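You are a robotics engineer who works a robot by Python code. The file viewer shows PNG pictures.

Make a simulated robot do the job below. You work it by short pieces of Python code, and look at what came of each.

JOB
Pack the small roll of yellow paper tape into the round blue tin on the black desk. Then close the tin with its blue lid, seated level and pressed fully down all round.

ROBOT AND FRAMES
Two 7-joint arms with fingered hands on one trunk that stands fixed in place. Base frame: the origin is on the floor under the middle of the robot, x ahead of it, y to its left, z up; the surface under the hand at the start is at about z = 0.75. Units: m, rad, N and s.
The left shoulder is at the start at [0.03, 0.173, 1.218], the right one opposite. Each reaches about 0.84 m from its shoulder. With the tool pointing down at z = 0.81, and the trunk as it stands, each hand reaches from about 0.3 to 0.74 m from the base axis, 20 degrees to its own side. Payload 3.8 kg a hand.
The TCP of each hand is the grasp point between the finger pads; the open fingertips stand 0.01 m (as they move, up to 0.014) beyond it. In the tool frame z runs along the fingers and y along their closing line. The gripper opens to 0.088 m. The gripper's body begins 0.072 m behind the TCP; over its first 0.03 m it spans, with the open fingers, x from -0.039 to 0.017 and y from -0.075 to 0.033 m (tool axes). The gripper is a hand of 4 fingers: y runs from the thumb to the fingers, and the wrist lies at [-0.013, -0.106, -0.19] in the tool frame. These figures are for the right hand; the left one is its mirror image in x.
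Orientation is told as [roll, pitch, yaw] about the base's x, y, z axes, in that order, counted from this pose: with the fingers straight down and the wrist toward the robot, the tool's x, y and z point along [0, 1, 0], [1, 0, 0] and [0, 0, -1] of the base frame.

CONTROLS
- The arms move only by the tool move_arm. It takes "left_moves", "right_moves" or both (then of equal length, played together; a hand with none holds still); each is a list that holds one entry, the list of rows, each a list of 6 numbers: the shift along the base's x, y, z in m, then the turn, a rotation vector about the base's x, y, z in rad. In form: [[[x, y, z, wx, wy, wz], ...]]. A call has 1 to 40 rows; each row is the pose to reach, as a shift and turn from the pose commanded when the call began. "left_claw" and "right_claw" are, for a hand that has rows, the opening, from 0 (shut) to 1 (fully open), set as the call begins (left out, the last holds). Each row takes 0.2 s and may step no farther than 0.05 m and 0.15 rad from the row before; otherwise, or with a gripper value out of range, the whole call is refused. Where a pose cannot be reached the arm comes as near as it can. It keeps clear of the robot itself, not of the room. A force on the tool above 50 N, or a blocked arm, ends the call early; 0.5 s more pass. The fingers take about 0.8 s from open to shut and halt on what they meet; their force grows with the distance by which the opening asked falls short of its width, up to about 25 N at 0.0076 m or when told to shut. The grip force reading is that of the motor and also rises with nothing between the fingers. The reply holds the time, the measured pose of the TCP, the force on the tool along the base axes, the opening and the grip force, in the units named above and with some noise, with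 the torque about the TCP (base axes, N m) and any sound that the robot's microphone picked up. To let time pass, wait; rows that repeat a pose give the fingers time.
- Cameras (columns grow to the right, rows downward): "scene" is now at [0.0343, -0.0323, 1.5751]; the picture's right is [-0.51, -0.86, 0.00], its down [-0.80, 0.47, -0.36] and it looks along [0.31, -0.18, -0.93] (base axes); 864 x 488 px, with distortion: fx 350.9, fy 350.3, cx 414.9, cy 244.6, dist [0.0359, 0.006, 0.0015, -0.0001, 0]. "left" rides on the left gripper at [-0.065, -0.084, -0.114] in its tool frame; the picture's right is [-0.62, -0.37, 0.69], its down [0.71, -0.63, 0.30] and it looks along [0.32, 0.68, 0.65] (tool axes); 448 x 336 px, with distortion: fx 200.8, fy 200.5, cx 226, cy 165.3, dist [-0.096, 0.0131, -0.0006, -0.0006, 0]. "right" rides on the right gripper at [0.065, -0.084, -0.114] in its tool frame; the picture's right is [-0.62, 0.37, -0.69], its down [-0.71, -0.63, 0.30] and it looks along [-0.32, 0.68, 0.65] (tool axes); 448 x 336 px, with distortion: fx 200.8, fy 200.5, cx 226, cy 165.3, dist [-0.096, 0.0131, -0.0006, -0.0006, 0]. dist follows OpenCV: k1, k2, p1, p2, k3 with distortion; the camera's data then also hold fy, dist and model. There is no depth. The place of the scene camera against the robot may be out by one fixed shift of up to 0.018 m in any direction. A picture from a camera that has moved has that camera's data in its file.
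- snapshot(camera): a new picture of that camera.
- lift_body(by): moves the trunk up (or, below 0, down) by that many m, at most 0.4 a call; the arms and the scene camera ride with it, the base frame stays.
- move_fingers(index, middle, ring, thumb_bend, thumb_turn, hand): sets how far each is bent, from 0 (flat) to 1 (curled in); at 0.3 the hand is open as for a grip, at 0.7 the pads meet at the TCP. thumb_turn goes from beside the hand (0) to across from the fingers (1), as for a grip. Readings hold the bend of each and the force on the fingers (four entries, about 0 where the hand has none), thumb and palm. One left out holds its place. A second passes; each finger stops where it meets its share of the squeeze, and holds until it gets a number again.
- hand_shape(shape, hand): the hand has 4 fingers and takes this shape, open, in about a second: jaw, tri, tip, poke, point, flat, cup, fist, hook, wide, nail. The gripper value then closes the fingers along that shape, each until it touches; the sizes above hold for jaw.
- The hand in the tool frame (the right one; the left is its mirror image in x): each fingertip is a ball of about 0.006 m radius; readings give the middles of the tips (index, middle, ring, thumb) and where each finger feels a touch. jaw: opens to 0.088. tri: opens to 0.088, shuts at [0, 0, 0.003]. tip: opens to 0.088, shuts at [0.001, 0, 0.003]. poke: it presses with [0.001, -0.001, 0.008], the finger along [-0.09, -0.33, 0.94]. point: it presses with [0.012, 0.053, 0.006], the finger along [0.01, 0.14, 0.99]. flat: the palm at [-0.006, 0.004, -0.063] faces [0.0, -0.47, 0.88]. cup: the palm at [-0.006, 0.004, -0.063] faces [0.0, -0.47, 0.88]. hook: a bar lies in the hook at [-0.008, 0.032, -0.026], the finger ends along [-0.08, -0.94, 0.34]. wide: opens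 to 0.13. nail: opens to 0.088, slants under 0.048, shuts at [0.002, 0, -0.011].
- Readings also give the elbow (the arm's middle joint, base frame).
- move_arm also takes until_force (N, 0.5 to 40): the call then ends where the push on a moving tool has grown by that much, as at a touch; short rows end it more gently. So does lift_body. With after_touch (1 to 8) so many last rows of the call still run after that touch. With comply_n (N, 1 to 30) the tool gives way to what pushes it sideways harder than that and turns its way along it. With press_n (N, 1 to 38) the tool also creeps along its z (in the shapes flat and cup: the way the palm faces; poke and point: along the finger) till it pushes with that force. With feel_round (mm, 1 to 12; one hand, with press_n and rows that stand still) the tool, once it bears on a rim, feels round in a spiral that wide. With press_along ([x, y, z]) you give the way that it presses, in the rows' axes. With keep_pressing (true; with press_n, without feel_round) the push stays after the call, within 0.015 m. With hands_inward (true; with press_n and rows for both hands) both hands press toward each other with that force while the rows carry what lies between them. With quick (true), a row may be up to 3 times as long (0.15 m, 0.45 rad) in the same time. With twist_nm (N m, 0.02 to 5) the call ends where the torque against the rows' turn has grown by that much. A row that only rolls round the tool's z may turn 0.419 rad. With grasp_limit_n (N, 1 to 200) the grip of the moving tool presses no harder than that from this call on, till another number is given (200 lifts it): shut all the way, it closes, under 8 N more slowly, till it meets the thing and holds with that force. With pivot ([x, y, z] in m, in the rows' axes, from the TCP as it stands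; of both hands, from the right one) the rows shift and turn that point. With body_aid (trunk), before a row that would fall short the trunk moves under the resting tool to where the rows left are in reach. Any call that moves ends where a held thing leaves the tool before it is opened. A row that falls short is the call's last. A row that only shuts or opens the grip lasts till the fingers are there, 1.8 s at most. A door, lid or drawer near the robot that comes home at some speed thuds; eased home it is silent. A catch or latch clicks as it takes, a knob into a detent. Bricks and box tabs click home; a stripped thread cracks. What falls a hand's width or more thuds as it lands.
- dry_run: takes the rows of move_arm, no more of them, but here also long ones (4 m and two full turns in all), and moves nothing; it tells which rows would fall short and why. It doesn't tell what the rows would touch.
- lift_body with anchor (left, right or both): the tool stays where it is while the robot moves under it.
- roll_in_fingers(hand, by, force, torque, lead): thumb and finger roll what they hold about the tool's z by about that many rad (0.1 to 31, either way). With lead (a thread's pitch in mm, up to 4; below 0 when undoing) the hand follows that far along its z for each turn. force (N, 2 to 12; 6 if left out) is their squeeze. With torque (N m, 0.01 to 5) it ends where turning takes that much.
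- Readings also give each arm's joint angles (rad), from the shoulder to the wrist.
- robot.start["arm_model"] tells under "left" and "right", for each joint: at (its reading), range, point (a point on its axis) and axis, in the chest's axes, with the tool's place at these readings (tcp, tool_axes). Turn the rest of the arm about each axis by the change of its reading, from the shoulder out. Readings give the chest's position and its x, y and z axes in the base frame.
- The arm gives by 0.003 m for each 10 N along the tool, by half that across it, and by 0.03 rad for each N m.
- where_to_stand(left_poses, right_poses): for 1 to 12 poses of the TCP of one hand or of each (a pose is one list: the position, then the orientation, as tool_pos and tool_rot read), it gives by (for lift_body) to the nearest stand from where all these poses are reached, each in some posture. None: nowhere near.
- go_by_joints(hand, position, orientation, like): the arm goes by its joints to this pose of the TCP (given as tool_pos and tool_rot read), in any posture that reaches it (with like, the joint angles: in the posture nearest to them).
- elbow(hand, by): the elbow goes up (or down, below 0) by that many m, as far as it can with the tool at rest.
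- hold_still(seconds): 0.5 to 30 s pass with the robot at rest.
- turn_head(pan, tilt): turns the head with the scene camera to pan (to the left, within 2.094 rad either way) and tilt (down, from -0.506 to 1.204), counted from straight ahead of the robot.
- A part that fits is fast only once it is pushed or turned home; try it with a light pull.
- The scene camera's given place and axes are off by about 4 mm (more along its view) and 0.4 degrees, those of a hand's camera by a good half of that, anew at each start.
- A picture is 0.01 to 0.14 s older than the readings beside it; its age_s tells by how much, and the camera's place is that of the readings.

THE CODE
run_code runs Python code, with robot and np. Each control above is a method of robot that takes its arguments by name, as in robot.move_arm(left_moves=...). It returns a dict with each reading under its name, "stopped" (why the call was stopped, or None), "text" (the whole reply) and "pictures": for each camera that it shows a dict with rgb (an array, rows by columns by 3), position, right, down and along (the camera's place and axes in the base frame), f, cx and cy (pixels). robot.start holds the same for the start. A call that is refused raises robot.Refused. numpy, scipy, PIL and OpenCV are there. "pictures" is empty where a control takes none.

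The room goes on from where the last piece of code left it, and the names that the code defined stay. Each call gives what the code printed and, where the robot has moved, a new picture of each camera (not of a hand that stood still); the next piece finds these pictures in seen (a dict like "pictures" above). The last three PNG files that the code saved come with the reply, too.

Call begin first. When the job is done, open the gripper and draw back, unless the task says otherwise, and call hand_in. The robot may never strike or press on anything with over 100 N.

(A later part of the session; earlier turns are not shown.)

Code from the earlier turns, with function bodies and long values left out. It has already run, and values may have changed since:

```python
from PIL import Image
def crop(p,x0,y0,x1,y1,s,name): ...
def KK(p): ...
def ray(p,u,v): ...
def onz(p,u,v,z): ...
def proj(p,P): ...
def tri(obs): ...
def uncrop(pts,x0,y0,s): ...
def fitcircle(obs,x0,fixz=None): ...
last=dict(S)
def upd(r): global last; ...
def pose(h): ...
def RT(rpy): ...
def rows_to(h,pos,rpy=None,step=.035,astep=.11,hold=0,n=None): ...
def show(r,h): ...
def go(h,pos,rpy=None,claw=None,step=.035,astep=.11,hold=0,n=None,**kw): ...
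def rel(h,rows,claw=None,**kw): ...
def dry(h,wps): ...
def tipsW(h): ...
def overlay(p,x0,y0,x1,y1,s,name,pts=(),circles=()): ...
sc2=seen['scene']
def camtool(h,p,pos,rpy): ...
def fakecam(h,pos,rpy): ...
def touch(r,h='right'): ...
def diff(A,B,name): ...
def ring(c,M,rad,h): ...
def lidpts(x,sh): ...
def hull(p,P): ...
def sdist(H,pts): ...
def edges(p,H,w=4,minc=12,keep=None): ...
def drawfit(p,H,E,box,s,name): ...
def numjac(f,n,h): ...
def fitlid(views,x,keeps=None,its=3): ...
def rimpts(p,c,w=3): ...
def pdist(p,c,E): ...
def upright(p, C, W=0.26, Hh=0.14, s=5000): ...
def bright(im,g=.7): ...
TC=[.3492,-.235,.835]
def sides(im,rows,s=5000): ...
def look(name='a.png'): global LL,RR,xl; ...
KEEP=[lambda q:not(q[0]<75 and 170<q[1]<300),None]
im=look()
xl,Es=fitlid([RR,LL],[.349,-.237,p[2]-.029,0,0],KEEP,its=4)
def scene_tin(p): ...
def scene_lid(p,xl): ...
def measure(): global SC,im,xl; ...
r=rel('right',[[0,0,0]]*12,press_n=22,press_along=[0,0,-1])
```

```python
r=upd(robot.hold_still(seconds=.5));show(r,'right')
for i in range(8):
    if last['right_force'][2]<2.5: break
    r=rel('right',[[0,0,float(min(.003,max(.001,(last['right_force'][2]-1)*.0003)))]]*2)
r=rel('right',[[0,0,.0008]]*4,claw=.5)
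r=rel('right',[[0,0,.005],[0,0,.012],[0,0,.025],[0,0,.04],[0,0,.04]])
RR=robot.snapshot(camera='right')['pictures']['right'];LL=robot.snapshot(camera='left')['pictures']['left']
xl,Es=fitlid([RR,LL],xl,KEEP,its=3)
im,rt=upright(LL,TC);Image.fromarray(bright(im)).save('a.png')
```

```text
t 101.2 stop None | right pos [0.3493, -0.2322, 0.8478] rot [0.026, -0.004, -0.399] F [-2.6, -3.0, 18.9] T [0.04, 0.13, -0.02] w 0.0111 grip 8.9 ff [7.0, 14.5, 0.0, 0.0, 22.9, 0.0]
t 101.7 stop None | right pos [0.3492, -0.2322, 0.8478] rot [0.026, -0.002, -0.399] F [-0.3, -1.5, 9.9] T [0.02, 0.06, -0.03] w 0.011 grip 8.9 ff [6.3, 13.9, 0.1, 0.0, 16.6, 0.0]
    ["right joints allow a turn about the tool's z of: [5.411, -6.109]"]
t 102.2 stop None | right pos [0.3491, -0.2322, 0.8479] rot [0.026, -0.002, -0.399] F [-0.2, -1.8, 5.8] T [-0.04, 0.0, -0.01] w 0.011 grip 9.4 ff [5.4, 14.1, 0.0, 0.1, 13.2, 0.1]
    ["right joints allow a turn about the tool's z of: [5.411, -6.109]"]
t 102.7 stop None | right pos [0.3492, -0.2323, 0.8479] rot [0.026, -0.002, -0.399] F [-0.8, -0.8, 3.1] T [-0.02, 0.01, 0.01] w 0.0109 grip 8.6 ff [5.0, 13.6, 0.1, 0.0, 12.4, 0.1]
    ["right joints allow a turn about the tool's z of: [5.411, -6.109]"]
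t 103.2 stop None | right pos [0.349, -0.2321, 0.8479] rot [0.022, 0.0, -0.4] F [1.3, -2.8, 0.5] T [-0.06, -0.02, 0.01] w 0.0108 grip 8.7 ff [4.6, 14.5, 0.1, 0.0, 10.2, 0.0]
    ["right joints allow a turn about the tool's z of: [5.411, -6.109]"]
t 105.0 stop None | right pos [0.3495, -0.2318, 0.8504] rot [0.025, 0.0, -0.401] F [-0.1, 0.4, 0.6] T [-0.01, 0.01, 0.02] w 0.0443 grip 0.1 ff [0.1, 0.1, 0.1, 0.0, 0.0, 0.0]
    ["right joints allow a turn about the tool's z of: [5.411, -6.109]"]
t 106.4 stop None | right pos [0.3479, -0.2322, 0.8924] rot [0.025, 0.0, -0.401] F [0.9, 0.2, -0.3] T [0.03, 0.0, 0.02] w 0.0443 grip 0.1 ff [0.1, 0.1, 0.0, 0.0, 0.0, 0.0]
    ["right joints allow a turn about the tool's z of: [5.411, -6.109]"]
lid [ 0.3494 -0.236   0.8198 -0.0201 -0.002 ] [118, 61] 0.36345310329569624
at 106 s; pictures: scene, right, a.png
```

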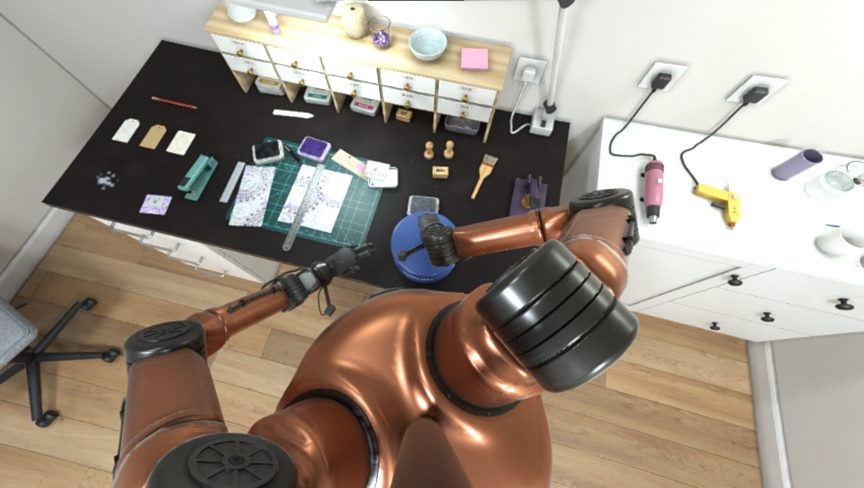

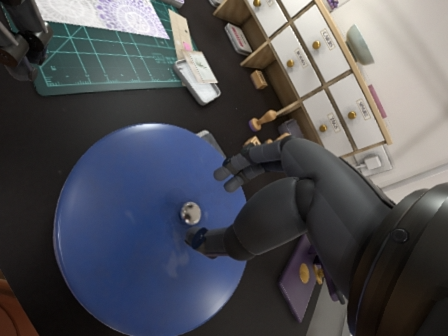

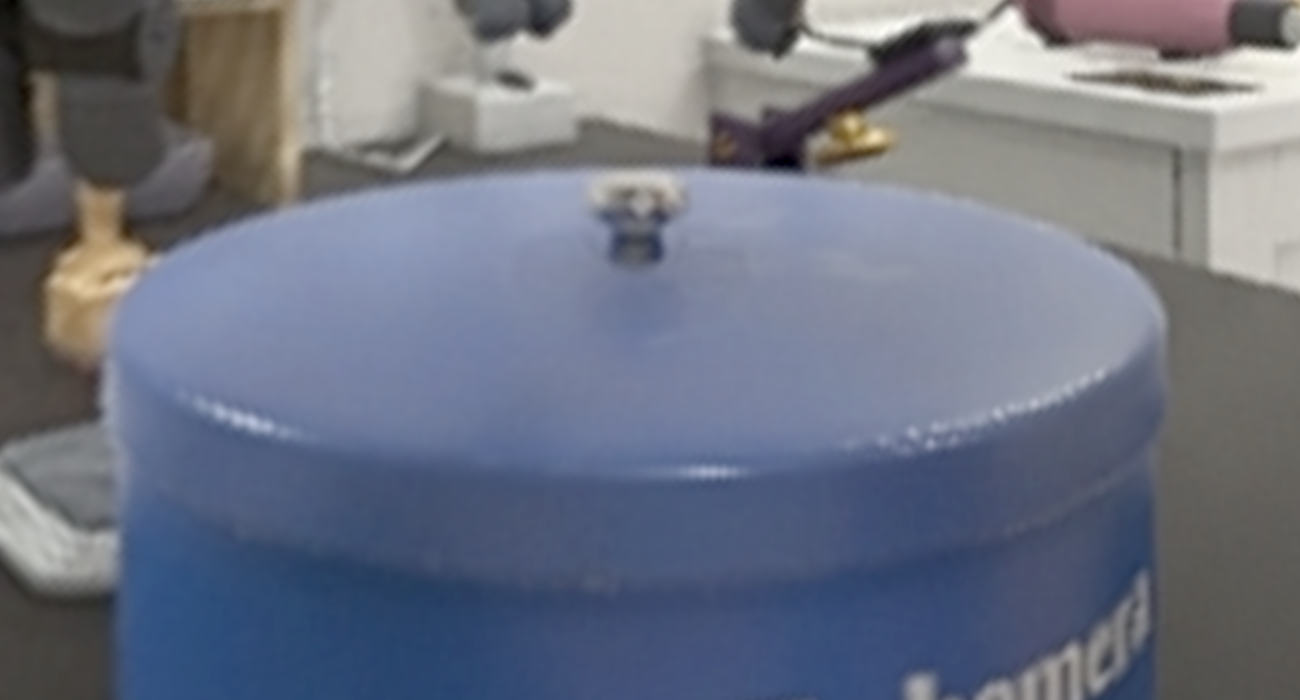

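```python
r=go('left',[.39,.02,.90],[0,-.55,-1.4],step=.02)
r=rel('right',[[0,0,0]]*5,claw=0.05)
C=np.array([.3490,-.2340])
res=[]
for ang in (0,90,180,270):
    a=np.radians(ang);q=C+.078*np.array([np.cos(a),np.sin(a)])
    r=go('right',[q[0],q[1],.875],[0,0,-.4],step=.025,hold=1)
    r=go('right',[q[0],q[1],.855],[0,0,-.4],step=.01,hold=1)
    r=rel('right',[[0,0,-.0015*i] for i in range(1,13)],until_force=3)
    z1=r['right_tool_pos'][2]
    r=rel('right',[[0,0,0]]*9,press_n=16,press_along=[0,0,-1])
    res.append((ang,r['right_tool_pos'],z1,r['right_force'][2]))
    r=rel('right',[[0,0,.005],[0,0,.012],[0,0,.022],[0,0,.032]])
for x in res: print(x)
```

```text
t 107.8 stop None | left pos [0.3888, 0.0214, 0.9004] rot [-0.004, -0.55, -1.402] F [0.2, -0.6, 0.3] T [-0.01, -0.01, 0.0] w 0.0602 grip 0.0 ff [0.0, 0.0, 0.0, 0.0, 0.0, 0.1]
    ["left joints allow a turn about the tool's z of: [4.014, -0.698]"]
t 109.8 stop None | right pos [0.3478, -0.2322, 0.8922] rot [0.025, 0.0, -0.401] F [-0.6, -0.4, 0.0] T [0.02, 0.0, 0.0] w 0.0037 grip 0.0 ff [0.0, 0.1, 0.1, 0.0, 0.1, 0.0]
    ["right joints allow a turn about the tool's z of: [5.411, -6.109]"]
t 111.2 stop None | right pos [0.4258, -0.2332, 0.8754] rot [0.0, -0.001, -0.4] F [0.8, 0.3, -0.5] T [0.03, -0.03, 0.01] w 0.0036 grip 0.2 ff [0.0, 0.0, 0.0, 0.0, 0.0, 0.0]
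    ["right joints allow a turn about the tool's z of: [5.411, -3.491]"]
t 112.2 stop None | right pos [0.4293, -0.2354, 0.8506] rot [0.0, -0.001, -0.4] F [-0.5, -0.6, 0.6] T [-0.01, -0.03, -0.01] w 0.0036 grip 0.0 ff [0.0, 0.0, 0.1, 0.0, 0.0, 0.0]
    ["right joints allow a turn about the tool's z of: [2.443, -2.618]"]
t 113.7 stop stopped in row 5 (right hand): the force on the tool changed by as much as was asked; the commanded pose now lies on the row's line, as far along as the tool got | right pos [0.4314, -0.2346, 0.8491] rot [0.0, -0.001, -0.4] F [0.2, -0.7, 1.6] T [0.0, 0.03, -0.01] w 0.004 grip 0.2 ff [0.1, 0.0, 0.0, 0.0, 1.4, 0.0]
    ["right joints allow a turn about the tool's z of: [2.269, -2.618]", "stopped in row 5 (right hand): the force on the tool changed by as much as was asked; the commanded pose now lies on the row's line, as far along as the tool got"]
t 116.0 stop None | right pos [0.4306, -0.2335, 0.8462] rot [0.002, 0.001, -0.398] F [-2.6, -0.3, 15.8] T [0.03, 0.17, 0.0] w 0.0059 grip 0.0 ff [0.0, 0.0, 0.0, 0.0, 16.2, 0.0]
    ["right joints allow a turn about the tool's z of: [2.094, -2.443]"]
t 117.2 stop None | right pos [0.4284, -0.2359, 0.8709] rot [0.0, -0.001, -0.4] F [0.2, 0.2, -0.6] T [0.02, 0.0, -0.02] w 0.0041 grip 0.0 ff [0.0, 0.1, 0.0, 0.1, 0.0, 0.1]
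    ["right joints allow a turn about the tool's z of: [5.411, -3.491]"]
t 118.5 stop None | right pos [0.3509, -0.1565, 0.876] rot [0.0, -0.003, -0.4] F [-0.2, 0.6, -0.8] T [0.02, -0.01, -0.02] w 0.0041 grip 0.1 ff [0.0, 0.0, 0.0, 0.1, 0.1, 0.0]
    ["right joints allow a turn about the tool's z of: [5.061, -6.283]"]
t 119.8 stop None | right pos [0.3483, -0.1547, 0.8537] rot [0.001, 0.008, -0.401] F [-1.2, 1.2, 0.1] T [-0.02, 0.01, -0.02] w 0.0041 grip 0.1 ff [0.0, 0.0, 0.1, 0.0, 0.1, 0.1]
    ["right joints allow a turn about the tool's z of: [5.061, -6.283]"]
t 121.6 stop stopped in row 6 (right hand): the force on the tool changed by as much as was asked; the commanded pose now lies on the row's line, as far along as the tool got | right pos [0.349, -0.1533, 0.8481] rot [-0.001, 0.007, -0.399] F [0.0, -0.9, 1.0] T [-0.01, 0.05, -0.01] w 0.0042 grip 0.1 ff [0.0, 0.5, 0.1, 0.1, 0.1, 0.1]
    ["right joints allow a turn about the tool's z of: [5.061, -6.283]", "stopped in row 6 (right hand): the force on the tool changed by as much as was asked; the commanded pose now lies on the row's line, as far along as the tool got"]
t 123.9 stop None | right pos [0.3507, -0.1533, 0.8461] rot [-0.001, -0.002, -0.401] F [-1.2, -0.7, 16.6] T [-0.14, -0.06, 0.01] w 0.0049 grip 0.0 ff [5.2, 11.1, 0.1, 0.0, 0.4, 0.0]
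    ["right joints allow a turn about the tool's z of: [5.061, -6.283]"]
t 125.2 stop None | right pos [0.3492, -0.1527, 0.8715] rot [0.001, 0.003, -0.4] F [0.1, -0.3, 0.1] T [0.01, 0.0, 0.01] w 0.0061 grip 0.1 ff [0.0, 0.1, 0.0, 0.0, 0.1, 0.0]
    ["right joints allow a turn about the tool's z of: [5.061, -6.283]"]
t 126.7 stop None | right pos [0.2728, -0.2327, 0.8748] rot [-0.002, 0.007, -0.399] F [-0.2, 0.7, -0.3] T [0.02, 0.0, 0.01] w 0.0053 grip 0.0 ff [0.0, 0.1, 0.0, 0.0, 0.1, 0.0]
    ["right joints allow a turn about the tool's z of: [5.411, -1.396]"]
t 127.5 stop None | right pos [0.2695, -0.2363, 0.8551] rot [0.001, -0.001, -0.4] F [0.3, 0.2, -0.5] T [-0.01, -0.03, 0.01] w 0.0053 grip 0.0 ff [0.1, 0.0, 0.0, 0.0, 0.1, 0.0]
    ["right joints allow a turn about the tool's z of: [5.411, -4.887]"]
t 129.7 stop stopped in row 8 (right hand): the force on the tool changed by as much as was asked; the commanded pose now lies on the row's line, as far along as the tool got | right pos [0.2692, -0.236, 0.848] rot [0.001, -0.002, -0.4] F [0.0, -0.8, 2.2] T [-0.01, -0.04, -0.02] w 0.0049 grip 0.2 ff [2.4, 0.0, 0.1, 0.1, 0.1, 0.0]
    ["right joints allow a turn about the tool's z of: [5.411, -1.396]", "stopped in row 8 (right hand): the force on the tool changed by as much as was asked; the commanded pose now lies on the row's line, as far along as the tool got"]
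t 131.8 stop None | right pos [0.2701, -0.2363, 0.847] rot [0.003, -0.014, -0.399] F [-1.1, -0.8, 16.7] T [-0.09, -0.12, 0.03] w 0.004 grip 0.0 ff [10.9, 5.6, 0.0, 0.0, 0.0, 0.0]
    ["right joints allow a turn about the tool's z of: [5.411, -1.396]"]
t 133.0 stop None | right pos [0.2699, -0.2371, 0.8729] rot [0.001, -0.005, -0.4] F [0.5, 0.2, 0.6] T [0.0, 0.02, 0.01] w 0.0051 grip 0.0 ff [0.0, 0.0, 0.1, 0.0, 0.0, 0.0]
    ["right joints allow a turn about the tool's z of: [5.411, -1.396]"]
t 134.5 stop None | right pos [0.3465, -0.3116, 0.8752] rot [-0.001, -0.005, -0.4] F [0.5, 0.6, -0.2] T [0.0, 0.04, -0.01] w 0.0047 grip 0.0 ff [0.0, 0.1, 0.1, 0.0, 0.0, 0.0]
    ["right joints allow a turn about the tool's z of: [5.585, -4.189]"]
t 135.3 stop None | right pos [0.35, -0.31, 0.8563] rot [0.003, 0.004, -0.4] F [-0.4, 1.1, -0.8] T [0.0, -0.01, -0.01] w 0.0047 grip 0.1 ff [0.0, 0.1, 0.1, 0.0, 0.0, 0.0]
    ["right joints allow a turn about the tool's z of: [5.585, -4.014]"]
t 137.1 stop stopped in row 7 (right hand): the force on the tool changed by as much as was asked; the commanded pose now lies on the row's line, as far along as the tool got | right pos [0.3507, -0.3115, 0.8482] rot [0.003, 0.004, -0.4] F [0.2, 0.3, 1.1] T [-0.06, 0.03, 0.01] w 0.0053 grip 0.1 ff [0.0, 0.0, 0.0, 0.0, 0.5, 0.0]
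    ["right joints allow a turn about the tool's z of: [5.585, -3.84]", "stopped in row 7 (right hand): the force on the tool changed by as much as was asked; the commanded pose now lies on the row's line, as far along as the tool got"]
t 139.3 stop None | right pos [0.3505, -0.3114, 0.8478] rot [0.003, 0.004, -0.4] F [-0.5, -1.8, 13.8] T [0.09, 0.15, 0.05] w 0.0061 grip 0.1 ff [0.4, 0.0, 0.1, 0.0, 13.6, 0.0]
    ["right joints allow a turn about the tool's z of: [5.585, -3.84]"]
t 140.6 stop None | right pos [0.3488, -0.3087, 0.8744] rot [0.003, 0.003, -0.4] F [0.1, 0.2, -0.3] T [-0.01, 0.02, 0.02] w 0.0056 grip 0.1 ff [0.1, 0.1, 0.1, 0.0, 0.0, 0.0]
    ["right joints allow a turn about the tool's z of: [5.585, -4.014]"]
(0, [0.4306, -0.2335, 0.8462], 0.8491, 15.8)
(90, [0.3507, -0.1533, 0.8461], 0.8481, 16.6)
(180, [0.2701, -0.2363, 0.847], 0.848, 16.7)
(270, [0.3505, -0.3114, 0.8478], 0.8482, 13.8)
at 141 s; pictures: scene, right, left
```

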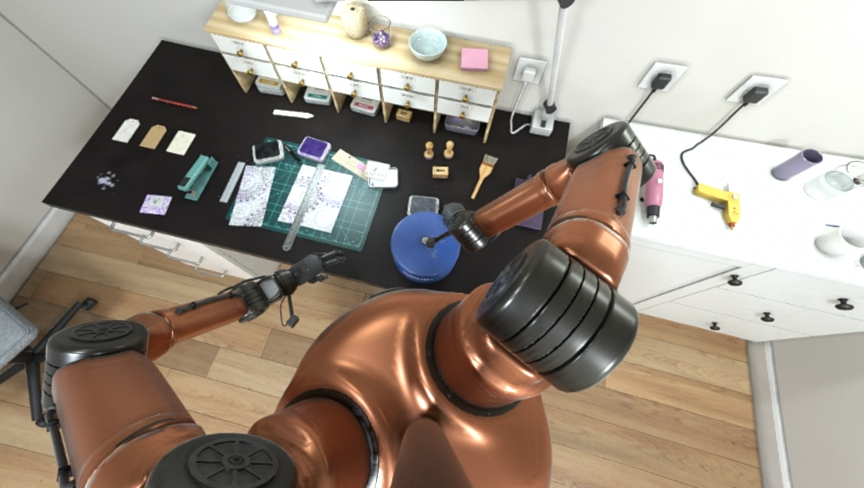

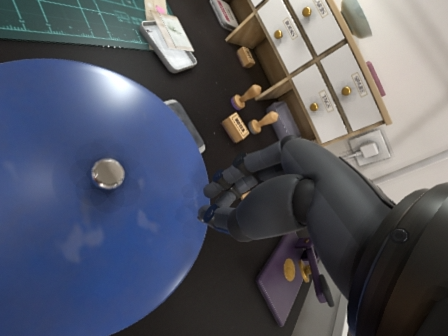

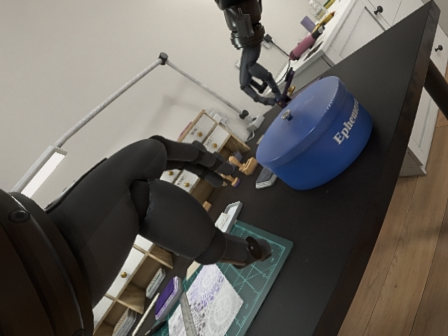

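```python
r=go('right',[.33,-.33,.95],[0,0,-.4],step=.025,claw=1)
for pos,rpy in [([.25,-.42,.93],[0,-.3,.6]),([.27,-.42,.92],[0,-.4,.9])]:
    c=fakecam('right',pos,rpy);print(c['position'],proj(c,[[.348,-.235,.83]]));dry('right',[(pos,rpy)])
r=go('right',[.25,-.44,.93],[0,0,-.2],step=.025,hold=2)
RR=robot.snapshot(camera='right')['pictures']['right'];LL=robot.snapshot(camera='left')['pictures']['left']
im,rt=upright(LL,TC,Hh=.2,s=4000);Image.fromarray(bright(im)).save('a.png')
im,rt=upright(RR,TC,W=.3,Hh=.3,s=3000);Image.fromarray(bright(im)).save('b.png')
SC=robot.snapshot(camera='scene')['pictures']['scene']
Image.fromarray(np.vstack([sc2['rgb'][20:300,30:600],SC['rgb'][20:300,30:600]])).resize((1140,1120),Image.BICUBIC).save('c.png')
```

```text
t 141.9 stop None | right pos [0.3309, -0.3325, 0.9486] rot [0.003, 0.004, -0.4] F [0.8, -0.5, 0.6] T [0.01, -0.02, -0.01] w 0.0878 grip 0.1 ff [0.1, 0.0, 0.0, 0.0, 0.1, 0.0]
    ["right joints allow a turn about the tool's z of: [5.585, -5.76]"]
[ 0.1187 -0.4305  1.0141] [[153.7416 110.6668]]
every row is in reach
right fingertips at the last pose, as now bent (base frame): [[0.286, -0.385, 0.944], [0.295, -0.398, 0.942], [0.246, -0.448, 0.974], [0.211, -0.446, 0.915]]
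[ 0.1428 -0.4749  0.9923] [[168.3062 134.1582]]
every row is in reach
right fingertips at the last pose, as now bent (base frame): [[0.293, -0.378, 0.939], [0.305, -0.386, 0.937], [0.271, -0.451, 0.962], [0.242, -0.455, 0.901]]
t 143.7 stop None | right pos [0.2496, -0.4384, 0.9308] rot [-0.009, -0.002, -0.202] F [0.6, 0.9, 1.1] T [-0.02, 0.0, 0.01] w 0.0878 grip 0.0 ff [0.0, 0.0, 0.0, 0.0, 0.0, 0.0]
    ["right joints allow a turn about the tool's z of: [5.934, -3.665]"]
at 144 s; pictures: scene, right, a.png, b.png, c.png
```

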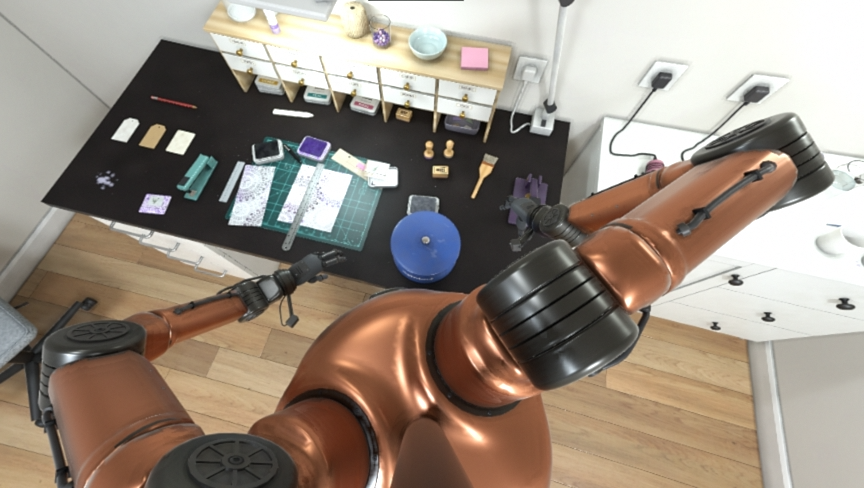

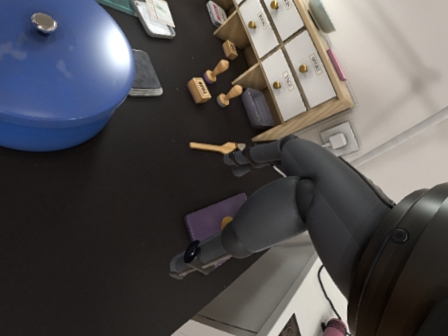

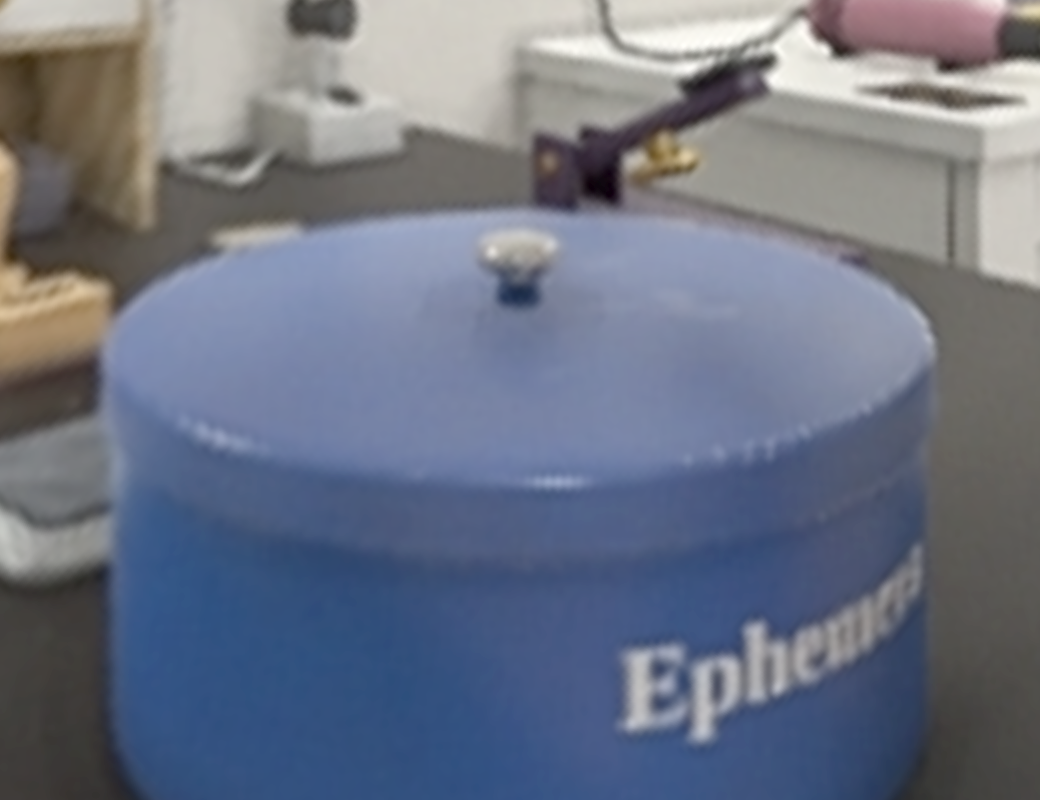

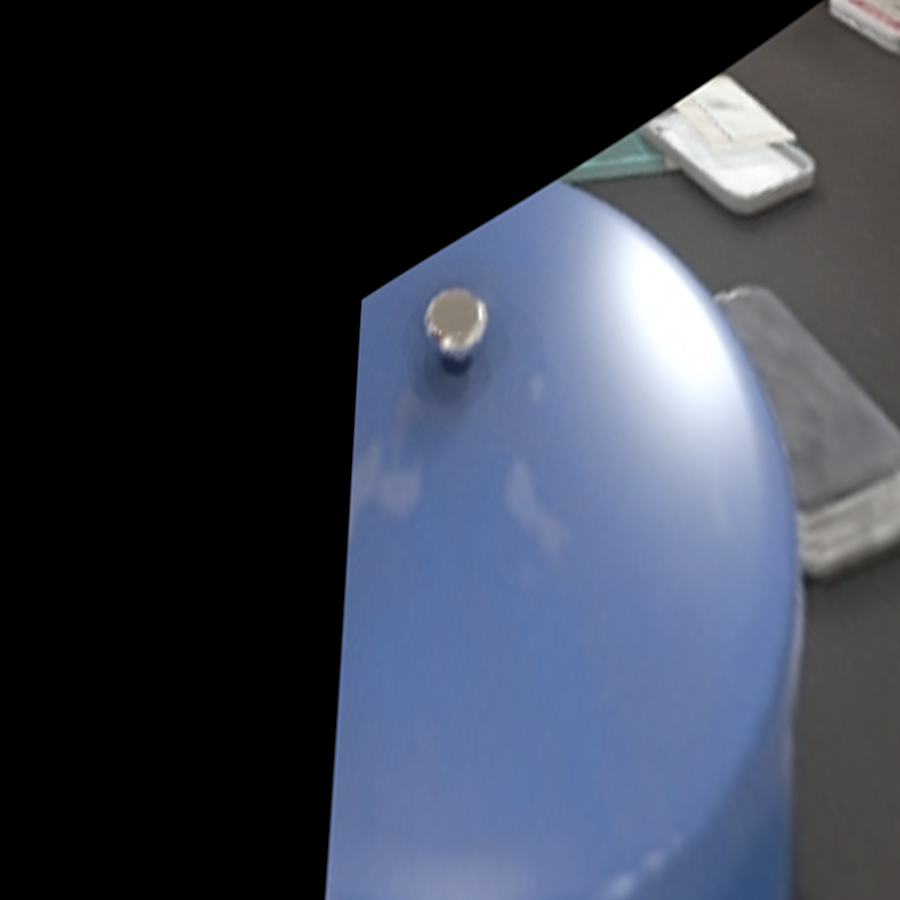

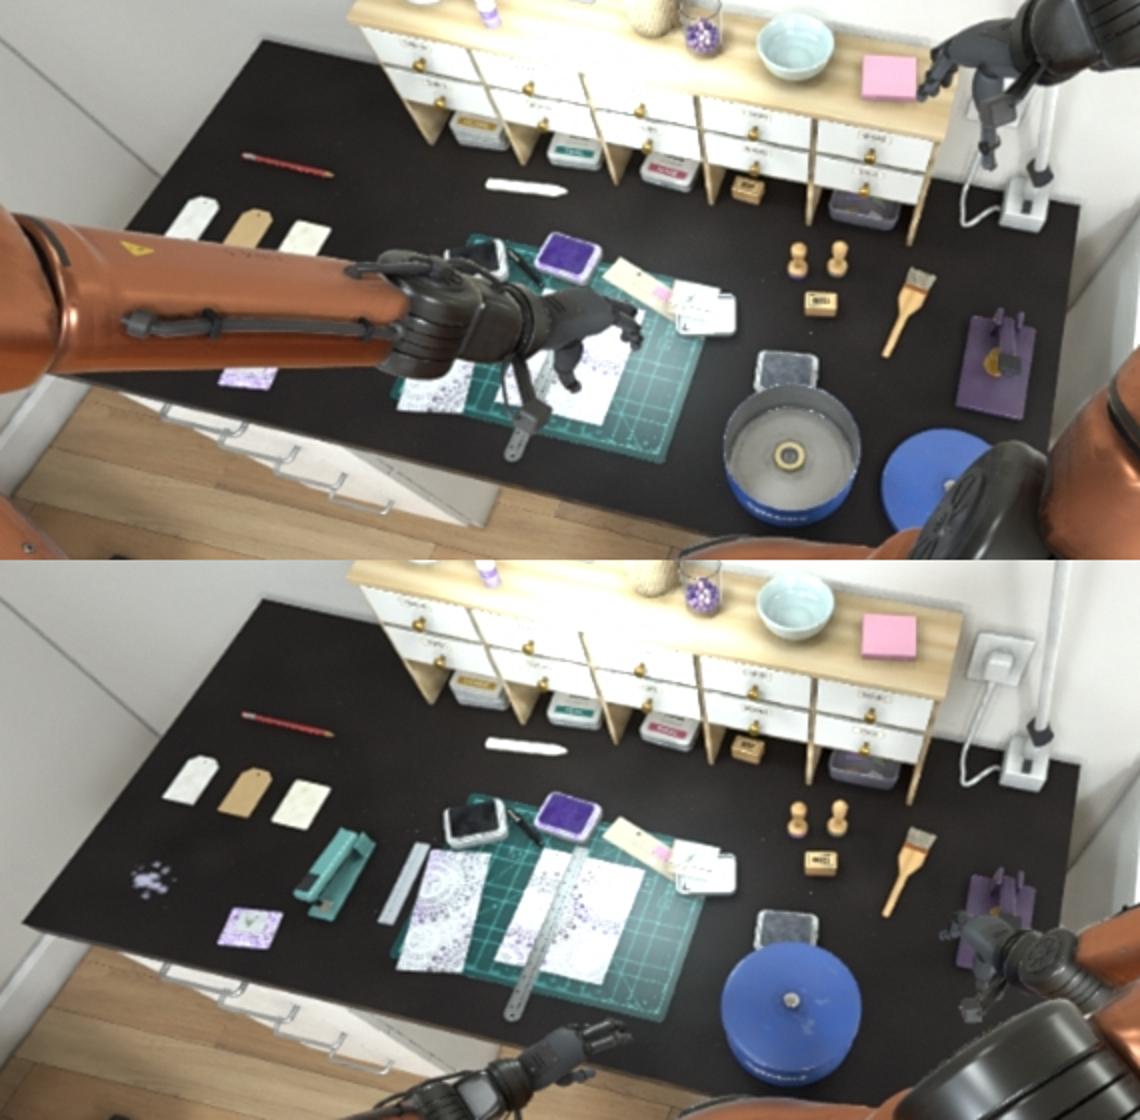

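```python
r=go('left',[.40,.06,1.0],[0,-.3,-1.3],claw=1,step=.025)
r=go('right',[.27,-.45,1.02],[0,0,-.2],claw=1,step=.025,hold=2)
```

```text
t 145.1 stop None | left pos [0.4022, 0.0598, 1.0014] rot [0.005, -0.299, -1.303] F [0.2, 1.9, -0.1] T [0.01, 0.01, -0.01] w 0.0861 grip 0.0 ff [0.0, 0.0, 0.0, 0.0, 0.1, 0.1]
    ["left joints allow a turn about the tool's z of: [4.363, -0.873]"]
t 146.3 stop None | right pos [0.2725, -0.451, 1.0203] rot [-0.003, -0.004, -0.203] F [-0.2, 0.1, 0.7] T [0.02, -0.01, 0.04] w 0.0878 grip 0.1 ff [0.1, 0.0, 0.0, 0.1, 0.0, 0.0]
    ["right joints allow a turn about the tool's z of: [6.283, -3.491]"]
at 146 s; pictures: scene, right, left
```

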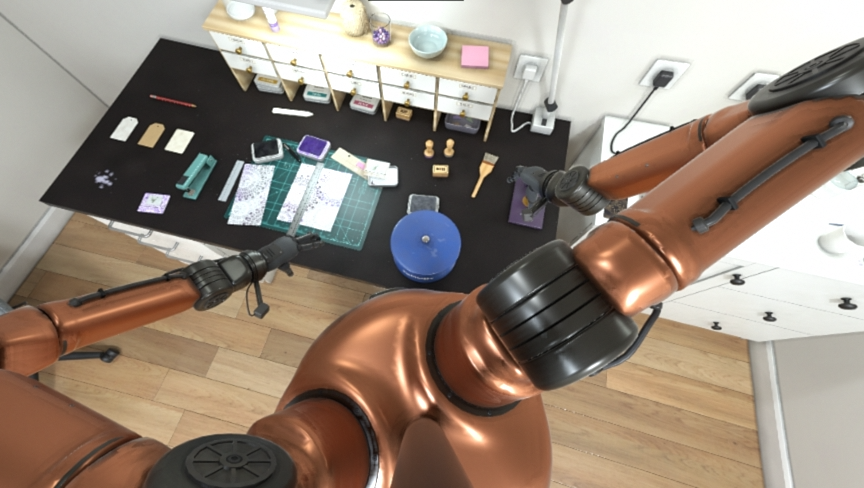

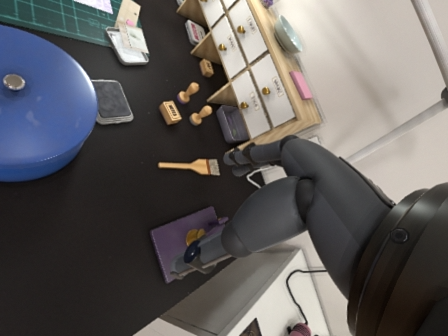

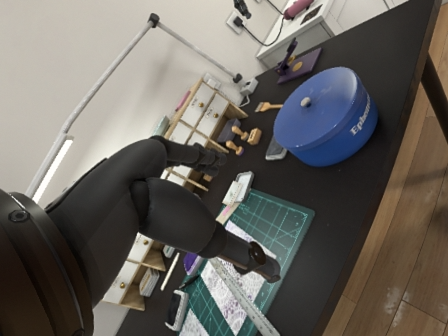

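Request:
hand_in()

```text
Handed in.
```

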